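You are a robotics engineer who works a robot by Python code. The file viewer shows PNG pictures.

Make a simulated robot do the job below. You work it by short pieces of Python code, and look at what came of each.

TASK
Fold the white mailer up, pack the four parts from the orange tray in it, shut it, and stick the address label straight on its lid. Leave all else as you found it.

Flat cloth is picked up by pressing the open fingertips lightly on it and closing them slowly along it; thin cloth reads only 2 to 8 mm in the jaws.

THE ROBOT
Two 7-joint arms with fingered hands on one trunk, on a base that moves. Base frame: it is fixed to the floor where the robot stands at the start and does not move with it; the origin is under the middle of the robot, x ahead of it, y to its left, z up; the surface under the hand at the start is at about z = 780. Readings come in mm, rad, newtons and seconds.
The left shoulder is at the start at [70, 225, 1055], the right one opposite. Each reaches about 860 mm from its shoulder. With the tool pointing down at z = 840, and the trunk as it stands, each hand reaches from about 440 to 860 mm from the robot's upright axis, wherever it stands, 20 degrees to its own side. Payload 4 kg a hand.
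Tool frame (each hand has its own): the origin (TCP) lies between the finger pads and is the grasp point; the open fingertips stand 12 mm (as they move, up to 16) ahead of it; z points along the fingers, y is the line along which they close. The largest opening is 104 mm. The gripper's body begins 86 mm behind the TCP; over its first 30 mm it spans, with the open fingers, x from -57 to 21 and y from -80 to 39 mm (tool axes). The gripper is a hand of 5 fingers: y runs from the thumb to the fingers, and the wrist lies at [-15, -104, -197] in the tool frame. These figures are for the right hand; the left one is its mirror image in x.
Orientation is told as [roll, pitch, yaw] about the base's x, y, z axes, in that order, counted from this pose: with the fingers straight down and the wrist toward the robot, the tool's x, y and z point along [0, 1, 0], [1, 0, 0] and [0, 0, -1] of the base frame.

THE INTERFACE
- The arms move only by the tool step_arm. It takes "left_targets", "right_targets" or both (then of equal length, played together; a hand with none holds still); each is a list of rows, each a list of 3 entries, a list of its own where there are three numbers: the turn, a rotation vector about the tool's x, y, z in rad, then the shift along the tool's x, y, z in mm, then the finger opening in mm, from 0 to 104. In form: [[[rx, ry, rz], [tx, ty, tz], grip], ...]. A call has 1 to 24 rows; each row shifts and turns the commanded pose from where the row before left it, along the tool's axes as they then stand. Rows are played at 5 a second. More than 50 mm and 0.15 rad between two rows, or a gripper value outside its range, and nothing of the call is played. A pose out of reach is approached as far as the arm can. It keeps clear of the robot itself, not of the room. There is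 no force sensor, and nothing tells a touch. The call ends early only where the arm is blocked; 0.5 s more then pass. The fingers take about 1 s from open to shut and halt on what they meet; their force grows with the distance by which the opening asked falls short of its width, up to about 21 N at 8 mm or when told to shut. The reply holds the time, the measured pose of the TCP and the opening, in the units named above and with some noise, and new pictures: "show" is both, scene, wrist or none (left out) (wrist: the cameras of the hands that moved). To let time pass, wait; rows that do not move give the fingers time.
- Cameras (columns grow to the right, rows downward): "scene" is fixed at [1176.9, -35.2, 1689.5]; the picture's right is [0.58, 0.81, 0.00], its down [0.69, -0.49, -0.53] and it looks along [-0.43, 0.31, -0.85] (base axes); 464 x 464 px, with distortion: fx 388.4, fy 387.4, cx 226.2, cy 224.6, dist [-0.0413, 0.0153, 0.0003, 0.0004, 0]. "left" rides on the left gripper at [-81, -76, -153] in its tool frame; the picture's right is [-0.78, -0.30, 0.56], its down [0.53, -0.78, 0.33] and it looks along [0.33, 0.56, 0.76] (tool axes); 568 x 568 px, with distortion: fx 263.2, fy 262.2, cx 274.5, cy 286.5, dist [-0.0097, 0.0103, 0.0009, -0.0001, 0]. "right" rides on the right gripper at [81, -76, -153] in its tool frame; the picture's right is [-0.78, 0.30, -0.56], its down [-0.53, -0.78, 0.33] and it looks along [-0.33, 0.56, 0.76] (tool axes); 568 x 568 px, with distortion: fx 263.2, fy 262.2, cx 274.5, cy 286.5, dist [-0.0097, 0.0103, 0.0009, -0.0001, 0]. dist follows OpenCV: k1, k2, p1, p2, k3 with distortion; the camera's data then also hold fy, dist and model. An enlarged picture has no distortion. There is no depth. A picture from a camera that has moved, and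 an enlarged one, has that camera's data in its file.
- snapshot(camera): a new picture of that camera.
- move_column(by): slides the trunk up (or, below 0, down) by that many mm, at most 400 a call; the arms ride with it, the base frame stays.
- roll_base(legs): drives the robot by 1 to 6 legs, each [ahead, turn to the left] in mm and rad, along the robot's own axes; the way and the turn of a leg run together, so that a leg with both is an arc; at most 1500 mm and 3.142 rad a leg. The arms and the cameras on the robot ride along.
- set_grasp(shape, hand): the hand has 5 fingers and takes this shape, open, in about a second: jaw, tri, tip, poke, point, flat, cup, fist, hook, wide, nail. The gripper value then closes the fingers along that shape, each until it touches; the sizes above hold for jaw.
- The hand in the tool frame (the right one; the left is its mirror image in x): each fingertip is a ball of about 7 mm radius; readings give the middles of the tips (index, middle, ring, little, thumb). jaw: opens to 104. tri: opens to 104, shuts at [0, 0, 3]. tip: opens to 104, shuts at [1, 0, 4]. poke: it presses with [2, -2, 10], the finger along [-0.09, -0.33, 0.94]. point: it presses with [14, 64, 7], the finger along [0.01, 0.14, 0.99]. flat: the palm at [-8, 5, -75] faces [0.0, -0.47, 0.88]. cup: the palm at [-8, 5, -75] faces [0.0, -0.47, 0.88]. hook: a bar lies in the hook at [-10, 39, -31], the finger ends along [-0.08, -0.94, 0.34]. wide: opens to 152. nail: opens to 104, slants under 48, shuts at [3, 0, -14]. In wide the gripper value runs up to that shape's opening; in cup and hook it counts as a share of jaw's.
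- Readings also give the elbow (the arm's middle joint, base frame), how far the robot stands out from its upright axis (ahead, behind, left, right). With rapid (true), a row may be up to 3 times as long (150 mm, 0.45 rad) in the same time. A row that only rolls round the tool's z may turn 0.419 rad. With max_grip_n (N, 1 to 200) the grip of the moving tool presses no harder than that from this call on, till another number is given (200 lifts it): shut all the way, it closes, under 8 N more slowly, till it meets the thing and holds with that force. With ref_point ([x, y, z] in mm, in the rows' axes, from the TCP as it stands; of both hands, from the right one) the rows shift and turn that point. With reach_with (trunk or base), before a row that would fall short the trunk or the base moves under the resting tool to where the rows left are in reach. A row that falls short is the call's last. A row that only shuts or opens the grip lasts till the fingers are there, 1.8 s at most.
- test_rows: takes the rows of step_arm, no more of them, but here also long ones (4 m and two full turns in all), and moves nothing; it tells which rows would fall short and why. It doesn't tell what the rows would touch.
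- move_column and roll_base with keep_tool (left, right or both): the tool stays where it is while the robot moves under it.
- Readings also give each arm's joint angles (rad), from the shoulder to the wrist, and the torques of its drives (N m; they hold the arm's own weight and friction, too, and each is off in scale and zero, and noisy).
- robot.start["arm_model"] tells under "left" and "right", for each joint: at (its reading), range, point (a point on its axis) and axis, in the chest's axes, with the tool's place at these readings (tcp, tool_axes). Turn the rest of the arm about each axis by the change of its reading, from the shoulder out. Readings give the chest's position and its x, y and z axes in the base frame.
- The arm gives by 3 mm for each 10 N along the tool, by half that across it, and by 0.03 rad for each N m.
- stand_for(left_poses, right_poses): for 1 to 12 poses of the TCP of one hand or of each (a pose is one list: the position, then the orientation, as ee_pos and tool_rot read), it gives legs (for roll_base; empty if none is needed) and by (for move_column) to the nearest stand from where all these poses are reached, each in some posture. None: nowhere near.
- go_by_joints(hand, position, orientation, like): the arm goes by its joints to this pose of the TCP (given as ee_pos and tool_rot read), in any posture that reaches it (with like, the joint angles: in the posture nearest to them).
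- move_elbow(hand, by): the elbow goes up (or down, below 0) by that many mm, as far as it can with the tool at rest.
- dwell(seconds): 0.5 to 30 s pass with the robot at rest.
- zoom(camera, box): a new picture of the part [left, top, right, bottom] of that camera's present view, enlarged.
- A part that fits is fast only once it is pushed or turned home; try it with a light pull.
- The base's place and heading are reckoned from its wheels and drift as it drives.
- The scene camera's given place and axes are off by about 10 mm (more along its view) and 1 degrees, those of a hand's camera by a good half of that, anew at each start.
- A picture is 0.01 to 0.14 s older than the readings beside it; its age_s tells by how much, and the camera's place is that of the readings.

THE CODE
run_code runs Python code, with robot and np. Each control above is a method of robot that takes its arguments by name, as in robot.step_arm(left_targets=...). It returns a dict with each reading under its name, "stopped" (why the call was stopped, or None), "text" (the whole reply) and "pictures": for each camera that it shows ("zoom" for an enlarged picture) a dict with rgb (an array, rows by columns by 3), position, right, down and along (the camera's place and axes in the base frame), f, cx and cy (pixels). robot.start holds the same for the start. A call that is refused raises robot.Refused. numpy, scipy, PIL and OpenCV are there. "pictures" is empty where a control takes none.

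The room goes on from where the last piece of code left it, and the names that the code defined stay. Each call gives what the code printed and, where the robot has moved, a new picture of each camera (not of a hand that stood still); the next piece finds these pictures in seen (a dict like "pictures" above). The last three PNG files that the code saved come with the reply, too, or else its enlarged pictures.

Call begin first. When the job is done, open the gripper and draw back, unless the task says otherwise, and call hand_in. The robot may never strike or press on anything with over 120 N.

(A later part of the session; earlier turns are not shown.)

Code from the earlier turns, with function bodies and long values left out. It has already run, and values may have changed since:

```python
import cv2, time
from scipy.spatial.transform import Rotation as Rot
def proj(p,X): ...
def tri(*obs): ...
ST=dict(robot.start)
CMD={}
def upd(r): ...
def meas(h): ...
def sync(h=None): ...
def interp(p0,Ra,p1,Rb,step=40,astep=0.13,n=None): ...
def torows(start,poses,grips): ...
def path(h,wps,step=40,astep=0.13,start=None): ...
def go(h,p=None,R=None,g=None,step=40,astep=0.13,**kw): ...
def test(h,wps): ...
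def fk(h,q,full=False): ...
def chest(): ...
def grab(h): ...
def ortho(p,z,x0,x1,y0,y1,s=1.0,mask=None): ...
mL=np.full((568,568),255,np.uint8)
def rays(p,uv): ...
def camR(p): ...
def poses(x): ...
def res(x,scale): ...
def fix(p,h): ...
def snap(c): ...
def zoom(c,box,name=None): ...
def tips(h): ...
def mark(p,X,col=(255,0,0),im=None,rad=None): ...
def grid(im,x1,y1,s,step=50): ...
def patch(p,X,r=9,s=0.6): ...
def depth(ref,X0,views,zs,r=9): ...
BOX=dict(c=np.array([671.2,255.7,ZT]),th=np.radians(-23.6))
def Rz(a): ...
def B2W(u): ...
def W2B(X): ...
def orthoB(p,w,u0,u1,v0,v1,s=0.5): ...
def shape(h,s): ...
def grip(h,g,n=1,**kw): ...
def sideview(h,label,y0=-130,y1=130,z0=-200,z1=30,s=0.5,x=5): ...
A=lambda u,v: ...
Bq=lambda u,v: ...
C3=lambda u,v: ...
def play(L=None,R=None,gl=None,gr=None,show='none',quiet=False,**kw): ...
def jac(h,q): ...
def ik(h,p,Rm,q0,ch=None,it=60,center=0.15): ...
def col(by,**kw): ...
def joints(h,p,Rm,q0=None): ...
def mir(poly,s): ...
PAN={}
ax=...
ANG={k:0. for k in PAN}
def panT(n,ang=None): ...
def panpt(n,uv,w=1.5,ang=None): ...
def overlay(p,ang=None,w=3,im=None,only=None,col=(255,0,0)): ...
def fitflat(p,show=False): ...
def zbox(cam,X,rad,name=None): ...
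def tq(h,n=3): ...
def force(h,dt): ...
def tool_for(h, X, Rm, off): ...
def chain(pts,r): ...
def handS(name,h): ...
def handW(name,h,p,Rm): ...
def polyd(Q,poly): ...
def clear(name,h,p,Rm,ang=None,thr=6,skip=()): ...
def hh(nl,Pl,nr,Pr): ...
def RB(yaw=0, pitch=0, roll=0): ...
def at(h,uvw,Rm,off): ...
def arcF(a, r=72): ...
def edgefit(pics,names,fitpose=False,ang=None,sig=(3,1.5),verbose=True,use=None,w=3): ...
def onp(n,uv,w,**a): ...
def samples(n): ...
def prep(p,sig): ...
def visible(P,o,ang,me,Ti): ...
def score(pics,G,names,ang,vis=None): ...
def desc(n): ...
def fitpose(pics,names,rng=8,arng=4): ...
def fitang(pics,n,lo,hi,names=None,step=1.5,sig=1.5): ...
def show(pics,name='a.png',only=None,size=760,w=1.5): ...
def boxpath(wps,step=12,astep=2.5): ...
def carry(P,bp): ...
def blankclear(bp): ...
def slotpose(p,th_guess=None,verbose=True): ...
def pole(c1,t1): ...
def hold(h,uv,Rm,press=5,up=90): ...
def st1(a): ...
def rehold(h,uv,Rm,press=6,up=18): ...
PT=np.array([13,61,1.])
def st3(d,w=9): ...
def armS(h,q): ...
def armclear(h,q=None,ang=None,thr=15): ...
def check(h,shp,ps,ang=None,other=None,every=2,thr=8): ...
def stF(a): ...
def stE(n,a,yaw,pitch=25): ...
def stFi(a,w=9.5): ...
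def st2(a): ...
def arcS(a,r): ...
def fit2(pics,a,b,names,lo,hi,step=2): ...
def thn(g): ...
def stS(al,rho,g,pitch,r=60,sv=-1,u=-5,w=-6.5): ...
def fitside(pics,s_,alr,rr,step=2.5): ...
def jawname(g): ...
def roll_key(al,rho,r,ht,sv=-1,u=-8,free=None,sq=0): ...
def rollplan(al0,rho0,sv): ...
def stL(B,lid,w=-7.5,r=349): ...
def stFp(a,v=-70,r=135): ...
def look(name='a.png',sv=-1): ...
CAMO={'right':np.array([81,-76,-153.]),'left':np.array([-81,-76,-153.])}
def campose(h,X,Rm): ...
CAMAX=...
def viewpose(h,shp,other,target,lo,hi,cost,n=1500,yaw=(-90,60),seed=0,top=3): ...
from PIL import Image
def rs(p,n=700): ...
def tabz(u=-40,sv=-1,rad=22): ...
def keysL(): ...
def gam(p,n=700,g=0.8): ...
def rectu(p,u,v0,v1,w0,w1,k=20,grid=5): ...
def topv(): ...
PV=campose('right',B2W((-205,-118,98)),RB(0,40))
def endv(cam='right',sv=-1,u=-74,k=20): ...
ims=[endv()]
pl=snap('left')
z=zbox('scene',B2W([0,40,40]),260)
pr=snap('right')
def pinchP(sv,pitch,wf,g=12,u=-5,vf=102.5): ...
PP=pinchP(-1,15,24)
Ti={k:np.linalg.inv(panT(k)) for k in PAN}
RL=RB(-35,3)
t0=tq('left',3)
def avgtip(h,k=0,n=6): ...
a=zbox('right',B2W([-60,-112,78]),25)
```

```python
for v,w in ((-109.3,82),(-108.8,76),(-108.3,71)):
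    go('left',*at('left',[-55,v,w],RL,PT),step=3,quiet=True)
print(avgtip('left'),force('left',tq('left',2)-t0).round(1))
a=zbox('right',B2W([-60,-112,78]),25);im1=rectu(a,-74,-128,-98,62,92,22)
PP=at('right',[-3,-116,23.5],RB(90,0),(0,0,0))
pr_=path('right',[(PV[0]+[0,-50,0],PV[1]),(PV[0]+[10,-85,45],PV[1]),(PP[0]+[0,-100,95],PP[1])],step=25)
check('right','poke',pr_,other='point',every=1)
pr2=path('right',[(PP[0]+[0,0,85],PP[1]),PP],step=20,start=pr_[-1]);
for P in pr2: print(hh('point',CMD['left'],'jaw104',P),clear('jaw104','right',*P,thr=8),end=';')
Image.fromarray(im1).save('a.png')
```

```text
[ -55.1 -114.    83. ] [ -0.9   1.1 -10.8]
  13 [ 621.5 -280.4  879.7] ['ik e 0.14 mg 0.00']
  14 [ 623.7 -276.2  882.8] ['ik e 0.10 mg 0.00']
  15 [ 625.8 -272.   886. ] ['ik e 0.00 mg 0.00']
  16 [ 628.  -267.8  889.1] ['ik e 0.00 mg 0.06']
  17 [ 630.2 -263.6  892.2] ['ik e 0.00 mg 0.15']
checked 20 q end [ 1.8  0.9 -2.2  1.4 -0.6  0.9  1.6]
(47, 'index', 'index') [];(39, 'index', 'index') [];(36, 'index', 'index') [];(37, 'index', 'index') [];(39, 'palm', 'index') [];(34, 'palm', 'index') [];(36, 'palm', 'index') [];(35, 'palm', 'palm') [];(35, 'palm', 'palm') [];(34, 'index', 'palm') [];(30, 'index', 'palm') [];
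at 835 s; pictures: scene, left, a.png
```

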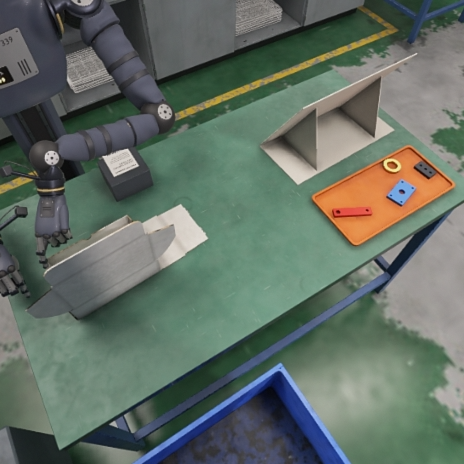

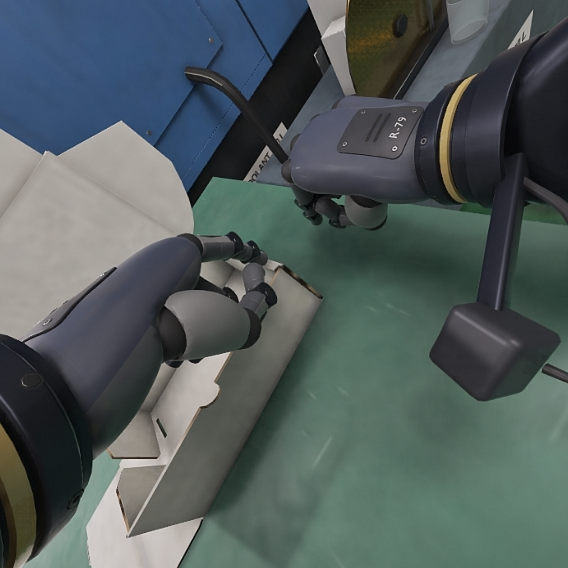

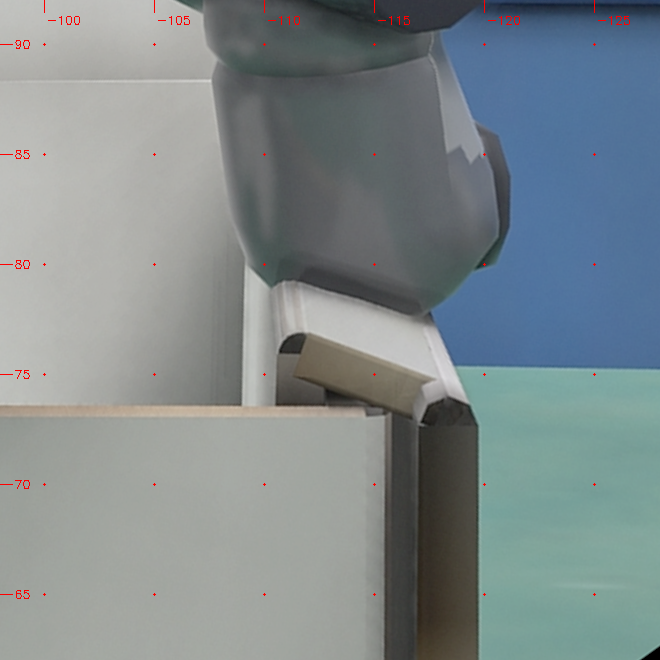

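```python
W1=[(PV[0]+[0,-50,0],PV[1]),(PV[0]+[10,-90,50],PV[1]),([625,-320,890],RB(20,15)),([635,-300,895],RB(60,5)),(PP[0]+[0,-100,95],PP[1])]
pr_=path('right',W1,step=25)
check('right','poke',pr_,other='point',every=1)
print(test('right',W1))
```

```text
checked 22 q end [ 1.   0.9 -1.   1.4  1.8 -1.4 -1.2]
every row is in reach
right fingertips at the last pose, as now bent (base frame): [[632.0, -254.0, 896.0], [642.0, -259.0, 946.0], [659.0, -262.0, 954.0], [671.0, -262.0, 961.0], [628.0, -258.0, 940.0]]
at 835 s; pictures: scene
```

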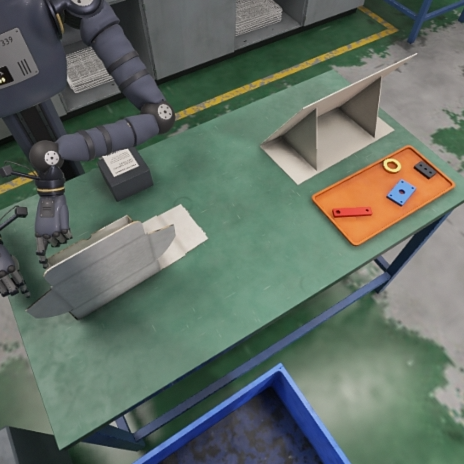

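```python
play(R=pr_)
shape('right','jaw');grip('right',50,quiet=True)
PP=at('right',[-3,-117,23.5],RB(90,0),(0,0,0))
play(R=path('right',[(PP[0]+[0,0,85],PP[1]),PP],step=20))
def st():
    T=[];L=[]
    for i in range(6): snap('scene');T.append(np.array(tips('right')));L.append(np.array(tips('left'))[0])
    T=W2B(np.mean(T,0));return 'g %.1f fingers v %.1f thumb v %.1f | left %s'%(ST['right_grip_width'],T[:3,1].mean(),T[4,1],W2B(np.mean(L,0)).round(1))
ims=[topv()];print(st())
for g in (22,18,14,10):
    grip('right',g,3,quiet=True);print(g,st(),force('left',tq('left',2)-t0).round(1));ims.append(topv())
ims.append(ims[0]*0)
Image.fromarray(np.vstack([np.hstack(ims[:3]),np.hstack(ims[3:])])).save('a.png')
```

```text
right pos [ 634.2 -255.5  898.9] err [-0.3 -0.3  0.4] aerr 0.006 grip 0.0 q [ 1.   0.9 -1.   1.4  1.8 -1.4 -1.2]
right pos [ 634.4 -155.8  802.9] err [-0.1  0.4 -0.6] aerr 0.006 grip 49.3 q [ 0.9  0.7 -1.1  1.4  1.7 -1.1 -1.1]
g 49.3 fingers v -84.0 thumb v -149.7 | left [ -56.6 -113.3   80.4]
22 g 23.0 fingers v -97.4 thumb v -135.7 | left [ -58.1 -112.9   81.9] [  0.1   1.7 -10.4]
18 g 16.5 fingers v -99.4 thumb v -132.5 | left [ -57.2 -113.5   79.1] [ 0.1  1.7 -8.9]
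14 g 14.3 fingers v -100.7 thumb v -123.6 | left [ -57.8 -114.    80.4] [-0.3  2.4 -9.5]
10 g 9.7 fingers v -102.6 thumb v -122.4 | left [ -57.9 -114.1   80.1] [-0.2  3.4 -9.2]
at 855 s; pictures: scene, right, a.png
```

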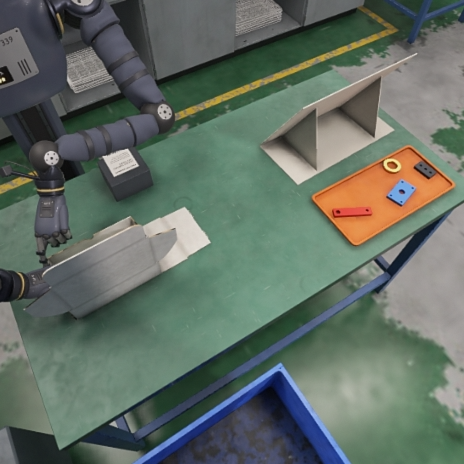

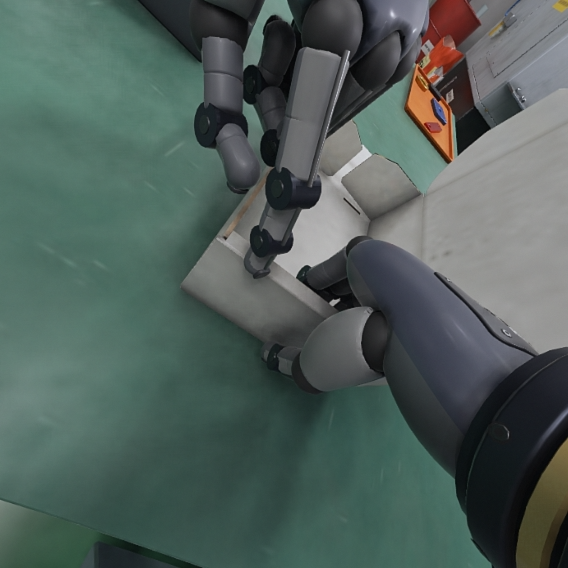

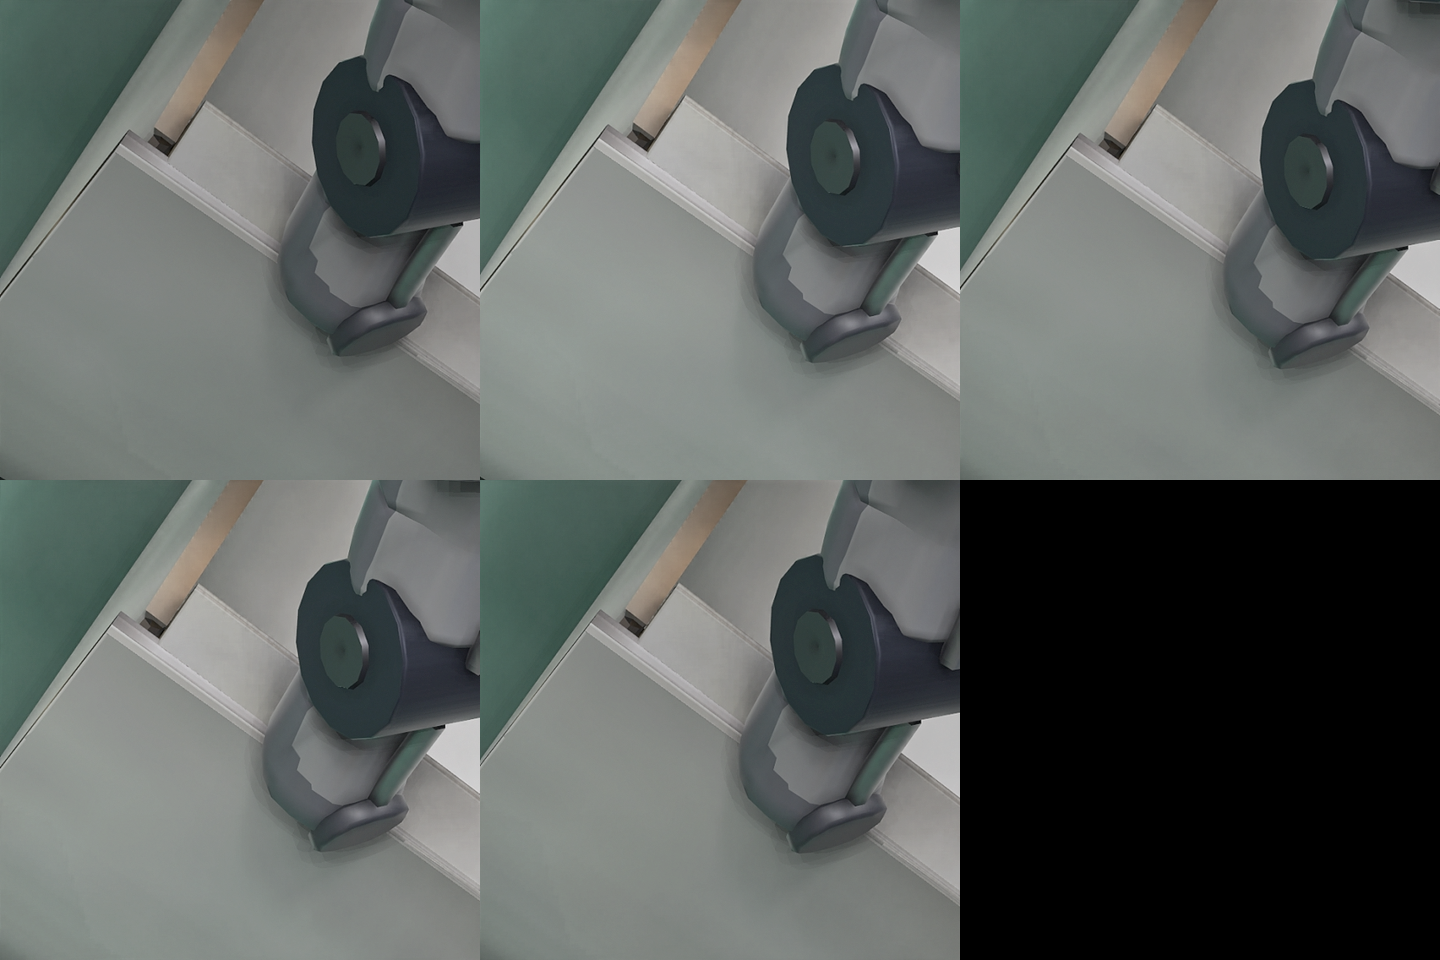

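```python
go('left',*at('left',[-55,-110,92],RL,PT),step=4,quiet=True)
go('left',CMD['left'][0]+[-10,110,40],quiet=True)
import matplotlib;matplotlib.use('Agg');import matplotlib.pyplot as plt
fig,ax=plt.subplots(1,3,figsize=(15,6))
for a_,nm in zip(ax,('jaw0','jaw104','flat')):
    for (k,v),c in zip(handS(nm,'right').items(),'rgbcmyk'*2):
        for x,y,z,r in v: a_.add_patch(plt.Circle((y,-z),r,fill=False,color=c,lw=0.5))
        a_.plot([],[],c,label=k)
    a_.set_xlim(-90,125);a_.set_ylim(-20,170);a_.set_aspect(1);a_.grid();a_.set_title(nm)
ax[0].legend();plt.tight_layout();plt.savefig('b.png',dpi=100)
```

```text
Traceback (most recent call last):
  File "code155", line 3, in <module>
    import matplotlib;matplotlib.use('Agg');import matplotlib.pyplot as plt
    ^^^^^^^^^^^^^^^^^
ModuleNotFoundError: No module named 'matplotlib'
at 858 s; pictures: scene, left
```

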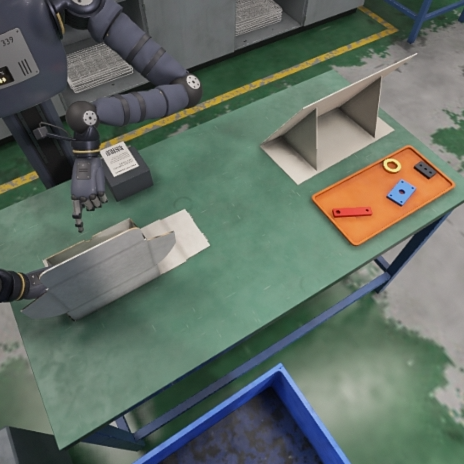

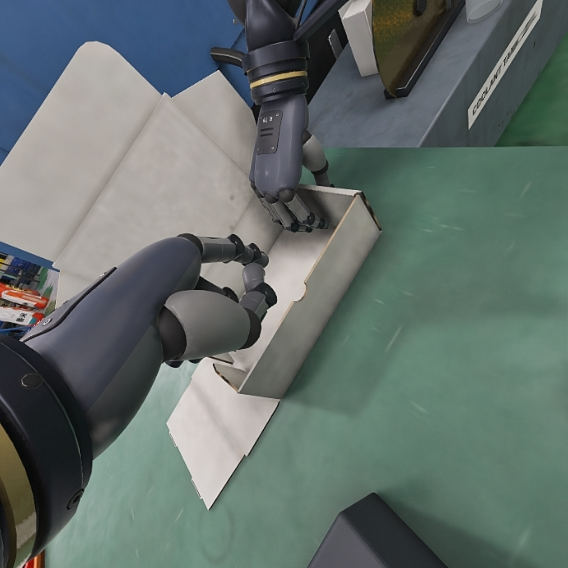

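```python
pl=snap('left');z=zbox('scene',B2W([0,40,40]),260);pr=snap('right')
BOX['c']=BOX['c']+[0,4,0];fitpose([z,pl,pr],['base','oL','iL','F'],rng=4,arng=2)
out=viewpose('left','point','jaw0',[-76,-114,72],[-300,-135,85],[-190,-90,140],lambda cb:abs(cb[1]+113)+0.4*(cb[2]-85)+0.1*(-cb[0]-190),n=2500,yaw=(-70,0),top=4)
print(ST['left_joint angles'])
```

```text
pose [642.  -41.6 780. ] -2.68 score 259
8.9 [-210.7 -111.3   97.7] [ 573.  -236.5  803.6] [0.37, -0.41, -1.42]
24.9 [-274.9 -109.5  117.2] [ 547.6 -122.5  863.2] [0.5, -0.62, -0.8]
27.1 [-287.9 -125.6   96.7] [ 504.7 -250.9  832.8] [0.41, -0.62, -1.38]
27.2 [-297.4 -109.   116.2] [ 487.4 -239.4  837.7] [0.43, -0.48, -1.48]
[0.822, 0.524, -1.155, 2.21, 0.522, -1.428, 0.791]
at 858 s; pictures: 1221_zoom.png
```

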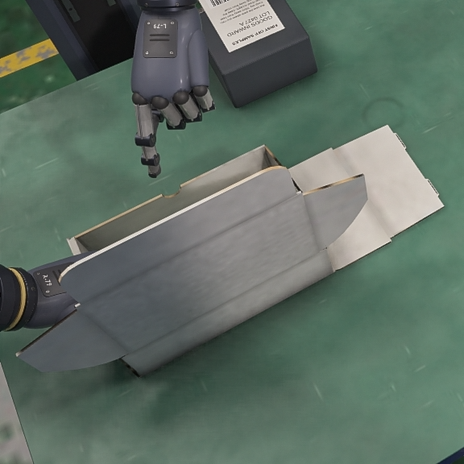

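```python
PVL=out[1]
pl_=path('left',[(PVL[0]+[-10,70,50],PVL[1]),PVL],step=25);check('left','point',pl_,other='jaw0',every=1,thr=12)
play(L=pl_)
def endL(sv=-1,cam='left',big=False):
    a=zbox(cam,B2W([-74,116*sv,72]),25);return rectu(a,-74,*((-130,-102) if sv<0 else (102,130)),62,90,20)
b=zbox('left',B2W([-10,-114,90]),70)
Image.fromarray(np.hstack([endL(),rectu(b,-10,-184,-44,20,160,4,grid=20)])).save('a.png')
```

```text
9 [ 547.6 -122.5  863.2] [('arm', 'DISP', 15)]
checked 10 q end [ 0.5  0.2 -1.5  1.9 -0.7 -1.2  0.9]
left pos [ 544.4 -123.5  862.4] err [-3.2 -1.  -0.8] aerr 0.003 grip 0.0 q [ 0.6  0.2 -1.6  1.9 -0.7 -1.3  1. ]
at 860 s; pictures: scene, left, a.png
```

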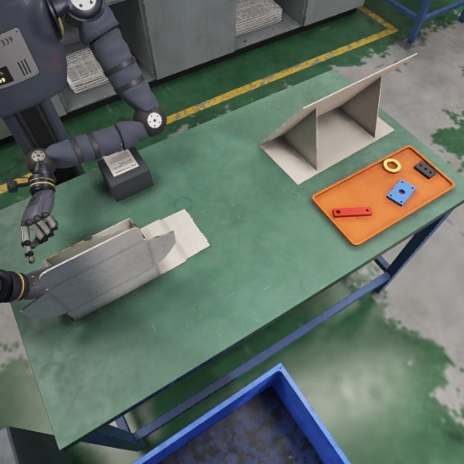

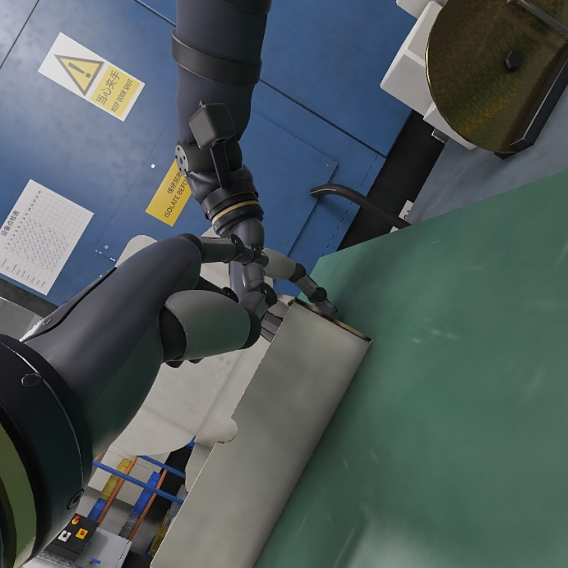

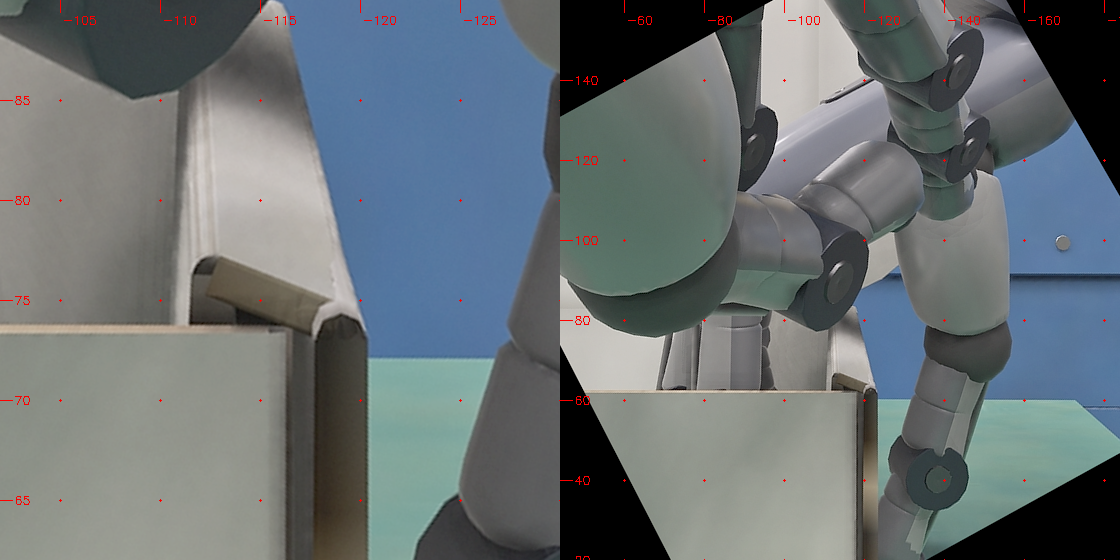

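```python
Pc=CMD['right'];cen=Pc[0]+Pc[1]@[0,0,3]
def rolled(pitch,dz=0):
    Rm=Pc[1]@Rot.from_euler('x',np.radians(pitch)).as_matrix();return (cen-Rm@[0,0,3]+[0,0,dz],Rm)
print(W2B(rolled(10)[0]+rolled(10)[1]@[0,50,0]),W2B(Pc[0]+Pc[1]@[0,50,0]))
grip('right',2,2,quiet=True);ims=[endL()];print(st())
sg=1 if W2B(rolled(10)[0]+rolled(10)[1]@[0,50,0])[2]>W2B(Pc[0]+Pc[1]@[0,50,0])[2] else -1
for p_,dz in ((9,-2),(0,0),(-10,-2),(-18,-5),(0,0)):
    go('right',*rolled(sg*p_,dz),astep=0.04,quiet=True);ims.append(endL());print(p_,st())
Image.fromarray(np.vstack([np.hstack(ims[:3]),np.hstack(ims[3:])])).resize((1440,960)).save('a.png')
```

```text
[ -5.  -65.1  14.8] [ -5.  -64.9  23.5]
g 7.8 fingers v -105.3 thumb v -124.3 | left [ -63.1 -132.7  112.9]
9 g 6.9 fingers v -104.6 thumb v -123.5 | left [ -63.4 -132.6  113.1]
0 g 6.2 fingers v -105.8 thumb v -124.4 | left [ -63.1 -132.8  112.9]
-10 g 6.2 fingers v -107.1 thumb v -124.8 | left [ -63.4 -132.6  113. ]
-18 g 7.0 fingers v -106.3 thumb v -124.5 | left [ -63.3 -132.8  114.1]
0 g 6.6 fingers v -105.5 thumb v -123.9 | left [ -62.6 -132.1  112.7]
at 869 s; pictures: scene, right, a.png
```

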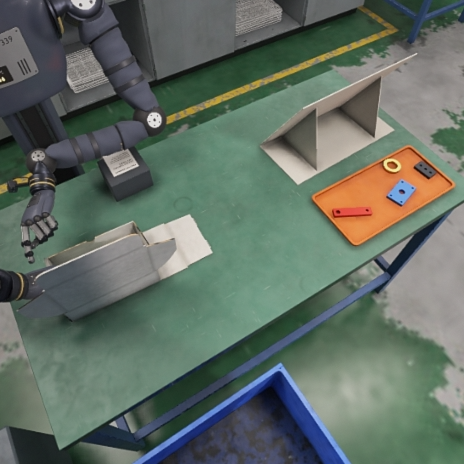

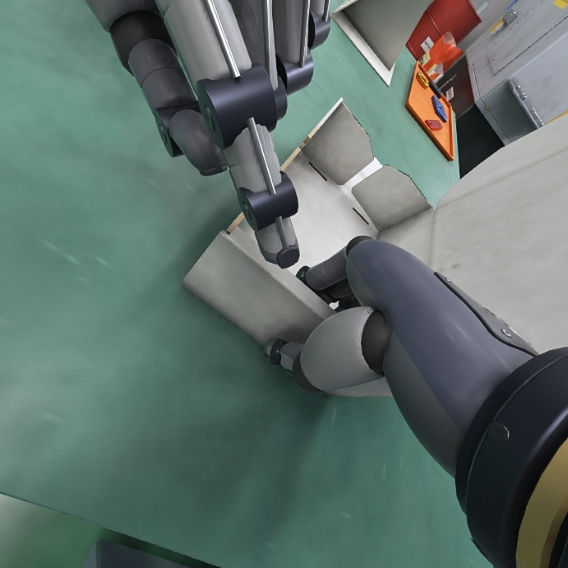

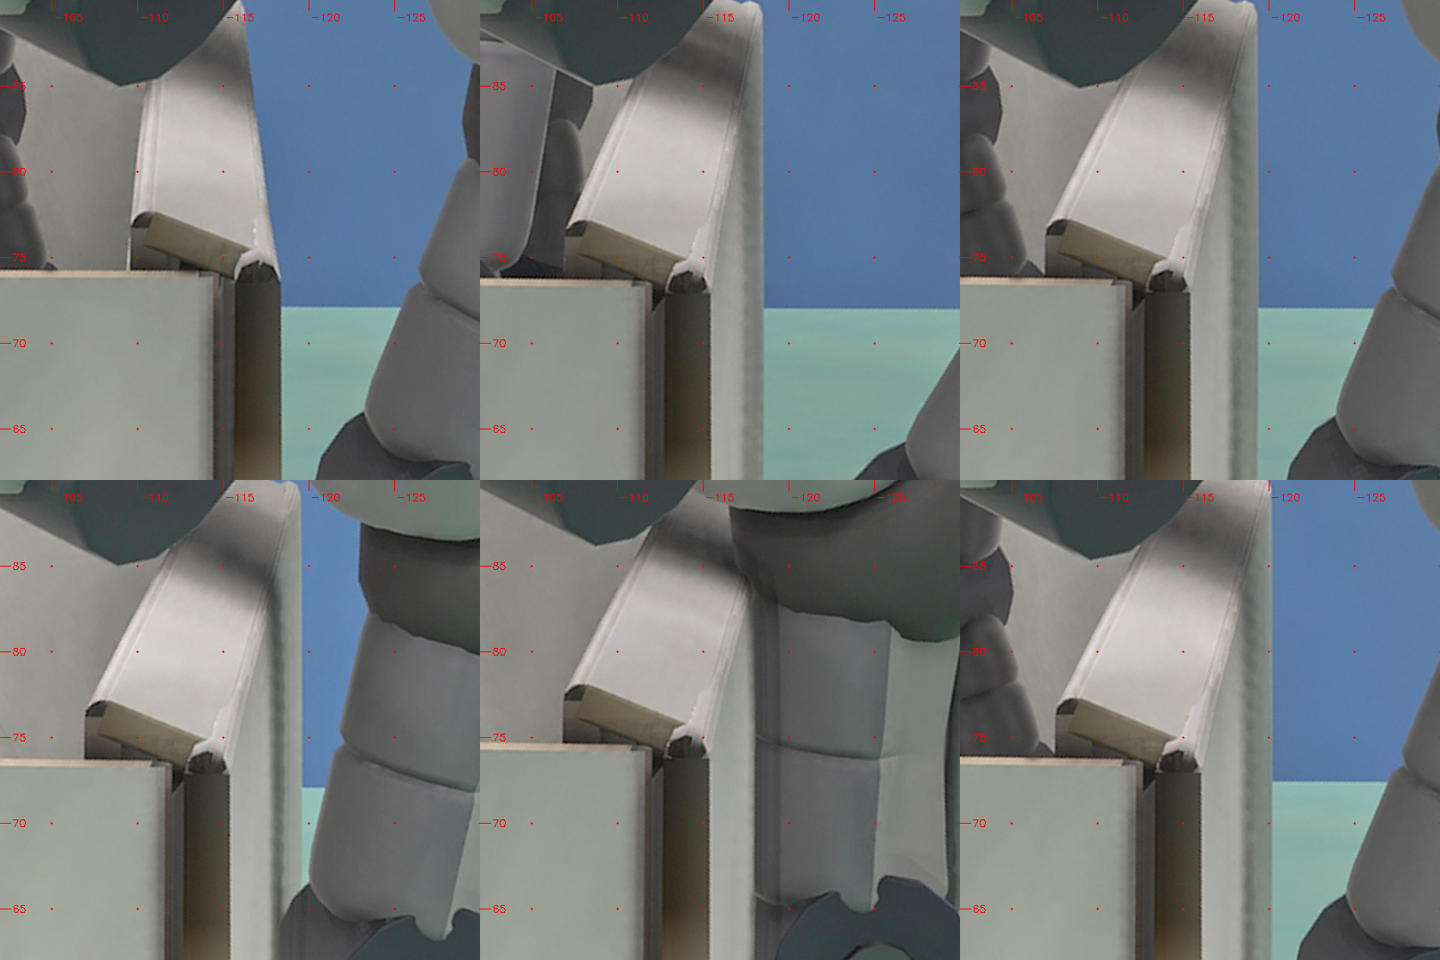

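```python
ims=[]
for g in (12,18,30):
    grip('right',g,3,quiet=True);ims.append(endL());print(g,st())
Image.fromarray(np.hstack(ims)).resize((1440,480)).save('a.png')
```

```text
12 g 11.9 fingers v -103.2 thumb v -125.8 | left [ -62.7 -132.   112.7]
18 g 16.2 fingers v -99.9 thumb v -128.0 | left [ -62.7 -132.   112.7]
30 g 28.4 fingers v -91.9 thumb v -138.0 | left [ -62.7 -132.   112.7]
at 873 s; pictures: scene, right, a.png
```

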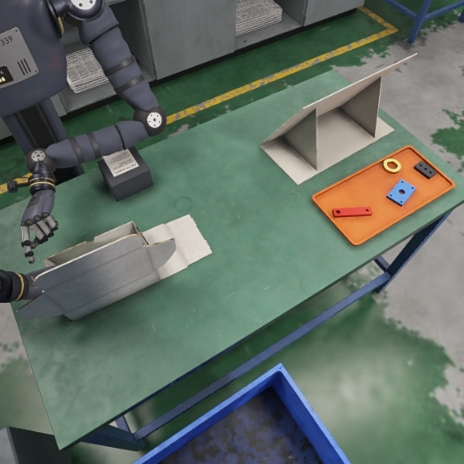

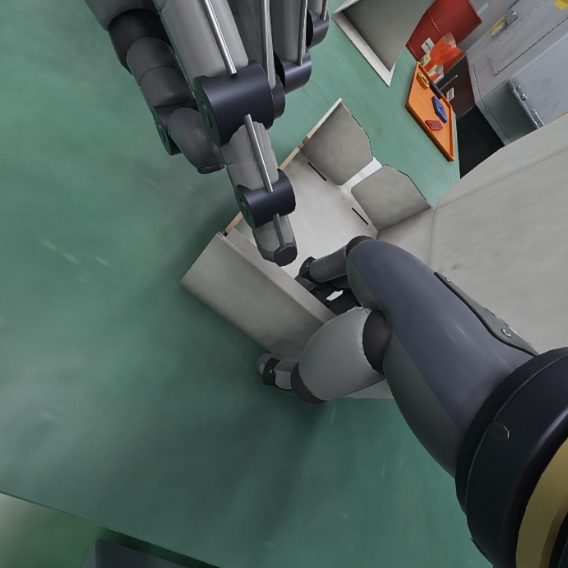

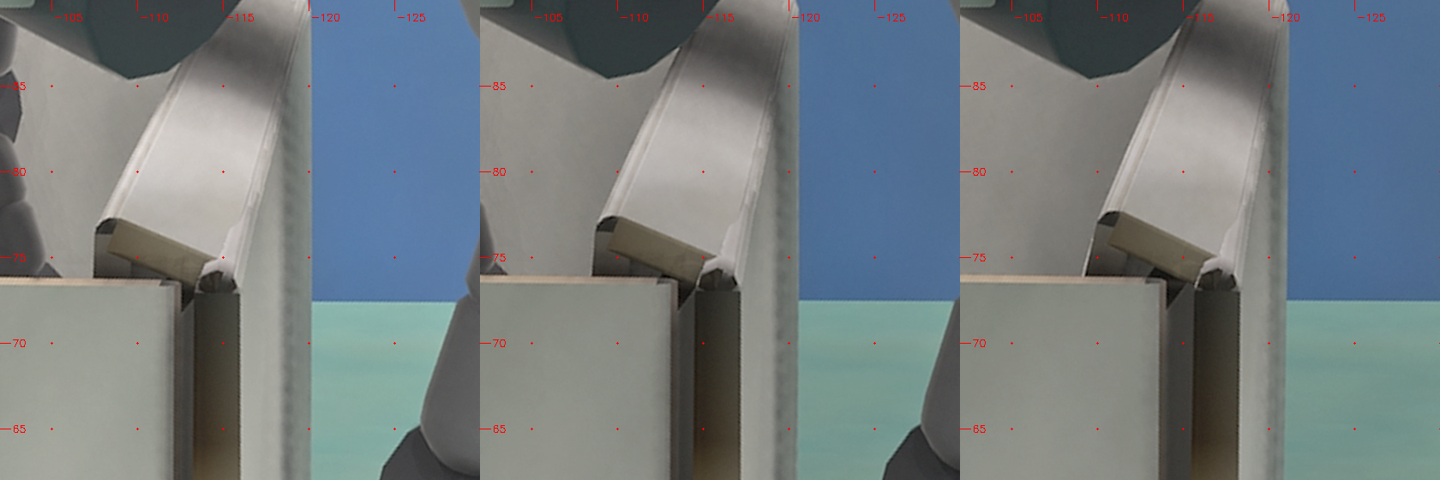

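```python
pl_=path('left',[(PVL[0]+[10,70,70],PVL[1]),([600,60,960],RB(-45,10))],step=25);check('left','point',pl_,other='jaw0',every=2,thr=12)
play(L=pl_,quiet=True)
play(R=[CMD['right']]*4,gr=[40,50,60,70],quiet=True)
go('right',CMD['right'][0]+[0,3,85],step=15,quiet=True)
go('right',CMD['right'][0]+[-25,0,30],quiet=True)
pl=snap('left');z=zbox('scene',B2W([0,40,40]),260);pr=snap('right')
BOX['th']=np.radians(-7);BOX['c']=BOX['c']+[8,0,0];ANG.update(oR=89,sR=62,iR=92)
fitpose([z,pl,pr],['base','oL','iL','F'],rng=6,arng=3)
fitang([z,pr,pl],'B',80,95,names=['B','lid','tuck','dL','dR'],step=0.5);fitang([z,pr,pl],'F',84,95,names=['F'],step=0.5)
fitside([pl,pr],'R',(89,89),(135,175))
show([z,pl])
```

```text
checked 10 q end [ 1.1  0.8 -1.2  2.1  1.  -1.   0.4]
pose [646.4 -45.1 780. ] -6.27 score 296
B 85 (score 186, next 40 at 94)
F 90 (score 75, next 0 at 0)
outer 89.0 rho 160.0 score 58
at 880 s; pictures: scene, right, left, a.png
```

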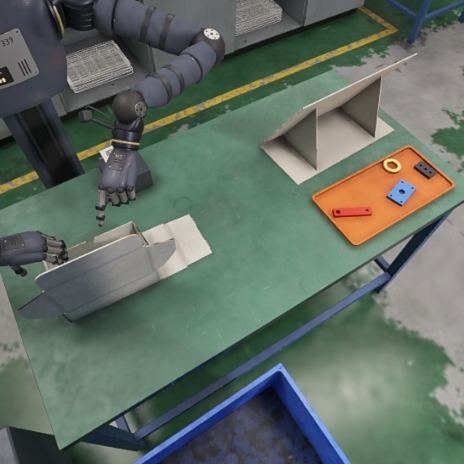

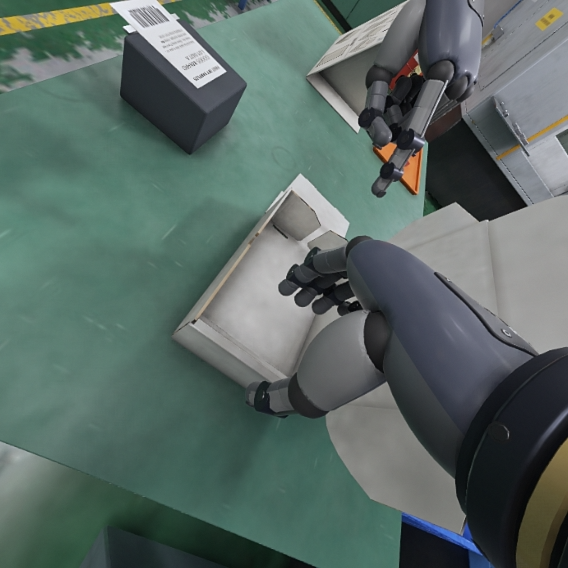

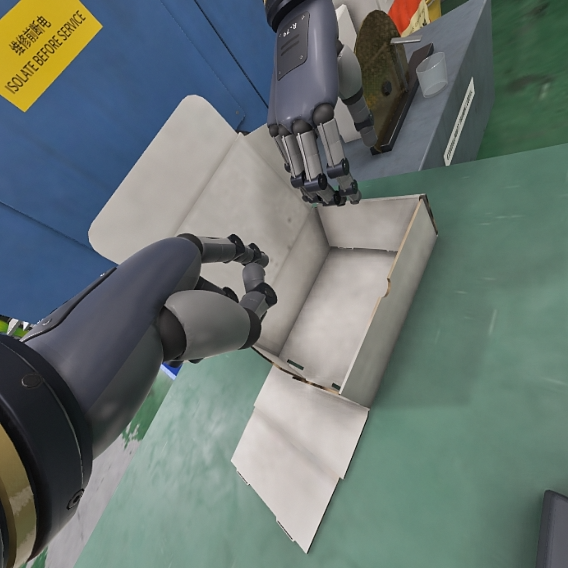

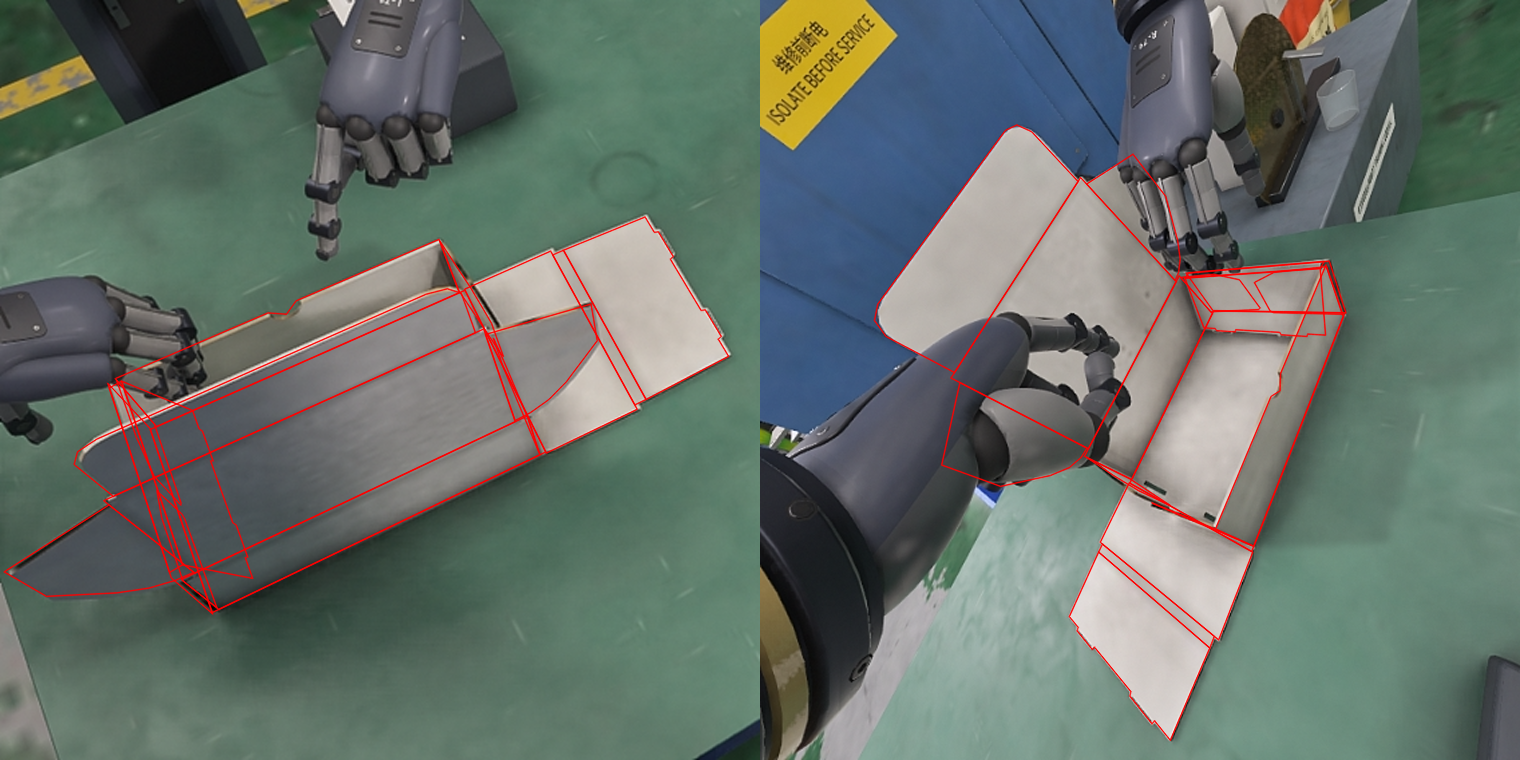

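```python
P=campose('left',B2W((-10,285,95)),RB(-60,38))
pl_=path('left',[(P[0]+[-60,30,110],P[1]),(P[0]+[0,20,40],P[1]),P],step=30);check('left','point',pl_,other='jaw104',every=2,thr=10)
print(P[0],W2B(P[0]))
```

```text
6 [743.7 160.8 911.2] [('index', 'dL', -3)]
  12 [803.7 130.8 801.2] ['ik e 0.04 mg 0.25']
checked 13 q end [ 1.   0.2 -0.6  0.3  2.1 -1.1 -1.9]
[803.7 130.8 801.2] [137.2 192.1  21.2]
at 880 s; pictures: none, as the robot has not moved
```

```python
out=viewpose('left','point','jaw104',[10,120,60],[-90,240,95],[0,330,150],lambda cb:abs(cb[0])*0.3+0.5*(cb[2]-95)+0.1*(cb[1]-240),n=1500,yaw=(-125,-70),top=3)
P=out[0];pl_=path('left',[([620,200,960],RB(-80,20)),(P[0]+[0,30,70],P[1]),P],step=30);check('left','point',pl_,other='jaw104',every=1,thr=10)
```

```text
19.8 [-30.5 318.2 100.7] [755.3 139.9 798.9] [0.25, -0.45, -1.66]
21.0 [-17.8 323.1 109.6] [787.9 164.8 802.7] [0.53, -0.06, -1.81]
22.4 [-42.5 277.1 107. ] [781.8 154.1 800.6] [0.44, -0.2, -1.47]
  11 [755.3 169.9 868.9] [('index', 'dL', 10)]
checked 15 q end [ 1.   0.3 -0.7  0.4  2.  -1.3 -2. ]
at 880 s; pictures: none, as the robot has not moved
```

```python
P=(out[0][0]+[-15,15,12],out[0][1])
pl_=path('left',[([620,220,950],RB(-80,20)),(P[0]+[0,60,50],P[1]),P],step=30);check('left','point',pl_,other='jaw104',every=1,thr=12)
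play(L=pl_)
def rectplane(p,O,ex,ey,x0,x1,y0,y1,k=8,grid=10):
    xs=np.arange(x0,x1,1/k);ys=np.arange(y1,y0,-1/k);X,Y=np.meshgrid(xs,ys)
    Q=(np.array(O)+X.reshape(-1,1)*np.array(ex)+Y.reshape(-1,1)*np.array(ey))@Rz(BOX['th']).T+BOX['c']
    uv=proj(p,Q).astype(np.float32);im=cv2.remap(p['rgb'],uv[:,0].reshape(X.shape),uv[:,1].reshape(X.shape),cv2.INTER_CUBIC);im=(255*(im/255.)**0.8).astype(np.uint8)
    for x in np.arange(np.ceil(x0/grid)*grid,x1,grid):
        cv2.putText(im,'%d'%x,(int((x-x0)*k)+2,12),0,0.4,(255,0,0),1)
        for y in np.arange(np.ceil(y0/grid)*grid,y1,grid): cv2.circle(im,(int((x-x0)*k),int((y1-y)*k)),1,(255,0,0),-1)
    for y in np.arange(np.ceil(y0/grid)*grid,y1,grid): cv2.putText(im,'%d'%y,(2,int((y1-y)*k)+4),0,0.4,(255,0,0),1)
    return im
a=zbox('left',B2W([-42,120,38]),55);b=zbox('left',B2W([42,120,38]),55)
s6,c6=np.sin(np.radians(6)),np.cos(np.radians(6));s3,c3=np.sin(np.radians(3)),np.cos(np.radians(3))
Image.fromarray(np.hstack([rectplane(a,[-76,116.5,0],[c6,s6,0],[0,0,1],-8,80,-5,85),rectplane(b,[76,116.5,0],[-c3,s3,0],[0,0,1],-12,76,-5,85)])).save('a.png')
```

```text
checked 14 q end [ 0.9  0.4 -0.8  0.6  2.  -1.3 -1.9]
left pos [740.1 154.3 811.4] err [-0.2 -0.6  0.5] aerr 0.009 grip 0.0 q [ 1.   0.4 -1.   0.6  2.2 -1.2 -2. ]
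at 884 s; pictures: scene, left, a.png
```

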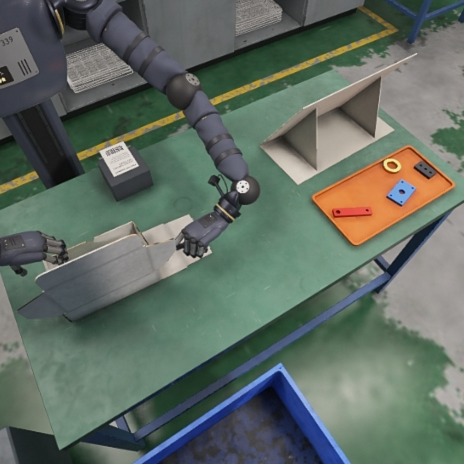

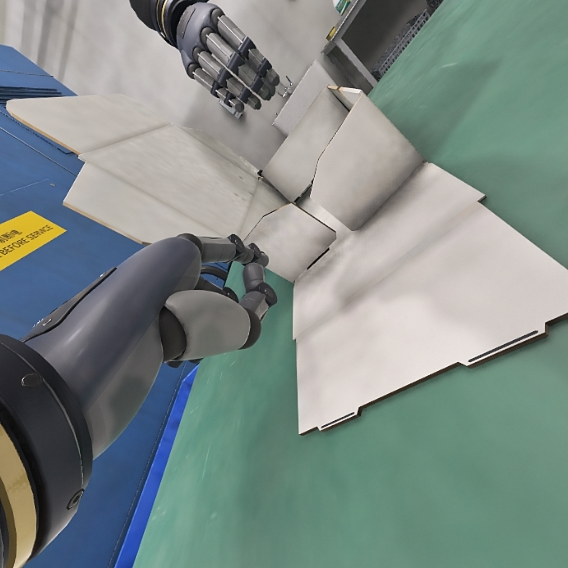

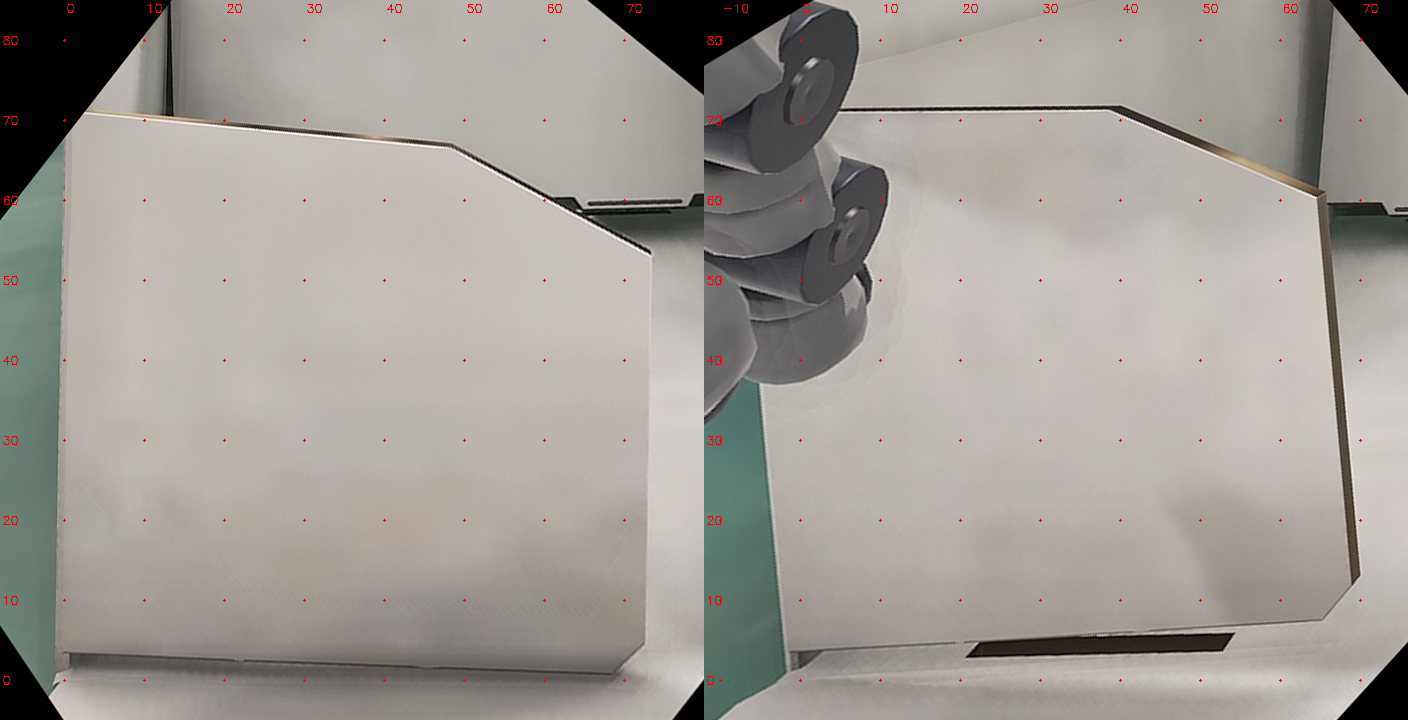

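```python
play(L=path('left',[(CMD['left'][0]+[0,60,50],None),([620,220,950],RB(-60,20))],step=30),quiet=True)
RE=RB(-20,10)
def earP(B,d=0,x=40): 
    ang=dict(ANG,B=B);return at('left',panpt('eBL',(144.5+7-d,115.5+x),1.5,ang)[0],RE,PT),ang
P0,_=earP(85,-12);print(W2B(P0[0]+P0[1]@(np.array(PT)*[-1,1,1])))
pl_=path('left',[(P0[0]+[-30,10,50],RE),P0],step=25);check('left','point',pl_,other='jaw104',every=1,thr=8)
KS=[earP(85,0),earP(86.5,0.5),earP(88,1),earP(89.5,1.5),earP(91,2),earP(92,2.5)]
check('left','point',[k[0] for k in KS],[k[1] for k in KS],every=1,thr=5)
play(L=pl_);print(W2B(np.array(tips('left'))[0]))
a=zbox('left',B2W([30,118,75]),30);b=zbox('right',B2W([30,118,75]),30)
Image.fromarray(np.hstack([gam(a),gam(b)])).save('a.png')
```

```text
[ 43.8 117.6  92.1]
checked 9 q end [ 0.9  0.8 -1.3  1.9  0.5 -0.9  0.8]
  0 [653.5 105.4 850.6] [('index', 'eBL', 1)]
  1 [651.4 105.6 849.2] [('index', 'eBL', 0)]
  2 [649.4 105.9 847.7] [('index', 'eBL', 0)]
  3 [647.4 106.1 846.2] [('index', 'eBL', -1)]
  4 [645.5 106.3 844.7] [('index', 'eBL', -1)]
  5 [644.3 106.4 843.5] [('index', 'eBL', -2)]
checked 6 q end [ 0.8  0.8 -1.2  1.9  0.5 -0.9  0.8]
left pos [653.1 103.9 863.1] err [-1.4 -1.4  0.6] aerr 0.006 grip 0.0 q [ 0.9  0.8 -1.3  1.9  0.5 -0.9  0.8]
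[ 42.5 114.7  93.9]
at 888 s; pictures: scene, left, a.png
```

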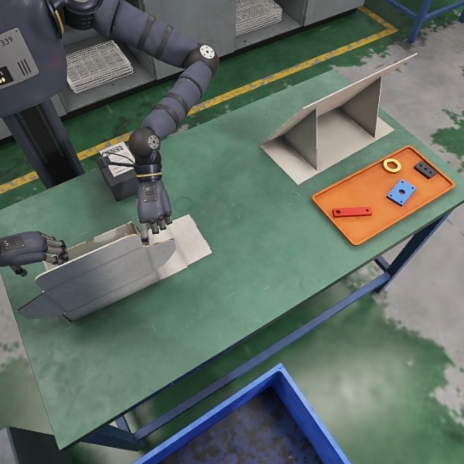

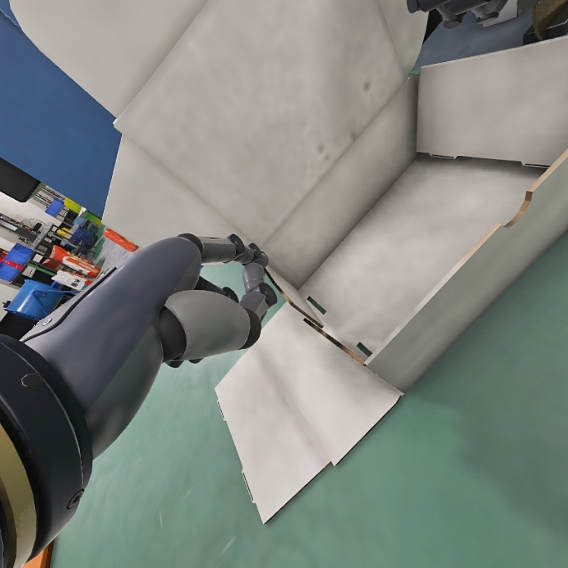

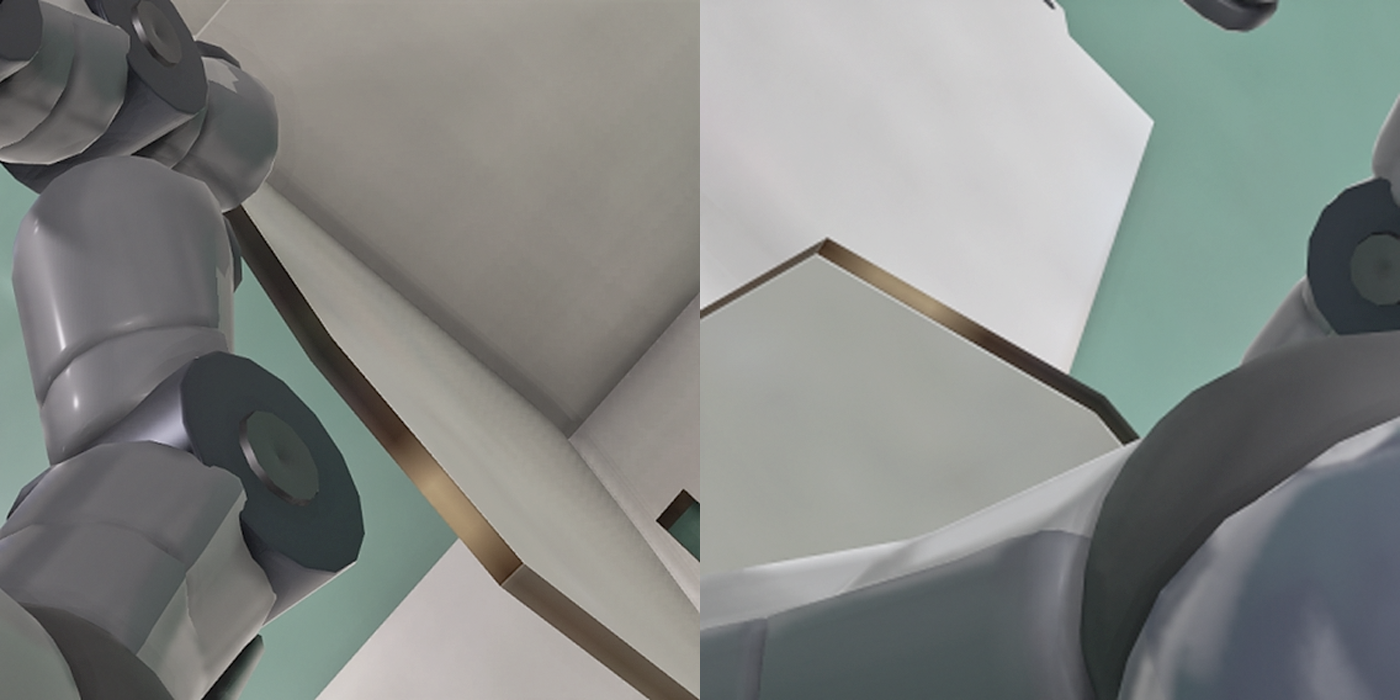

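```python
def measB(txt=''):
    z=zbox('scene',B2W([60,0,180]),220);pl=snap('left');print(txt,end=' ');fitang([z,pl],'B',80,97,names=['B','lid','tuck','dL','dR'],step=0.25);return z,pl
measB('before')
off=Rz(BOX['th'])@[1,2.3,0];t0=tq('left',3)
play(L=path('left',[(KS[0][0][0]+off,RE)],step=4)+[(k[0][0]+off,RE) for k in KS[1:] for _ in range(2)])
print(avgtip('left'),force('left',tq('left',2)-t0).round(1));z1,p1=measB('pressed')
upd(robot.dwell(seconds=20));measB('held')
play(L=[(k[0][0]+off,RE) for k in KS[::-1] for _ in range(2)]+[(P0[0]+off,RE)],quiet=True)
z2,p2=measB('released')
Image.fromarray(np.hstack([gam(p1),gam(p2)])).save('a.png')
```

```text
before B 85 (score 101, next 32 at 94)
left pos [643.6 108.9 845.2] err [-1.9  0.3  1.7] aerr 0.005 grip 0.0 q [ 0.9  0.8 -1.3  1.9  0.5 -0.9  0.8]
[ 32.5 118.7  76. ] [-1.   0.6  0.4]
pressed B 85 (score 104, next 19 at 94)
held B 85 (score 105, next 18 at 94)
released B 86 (score 81, next 13 at 96)
at 917 s; pictures: scene, a.png
```

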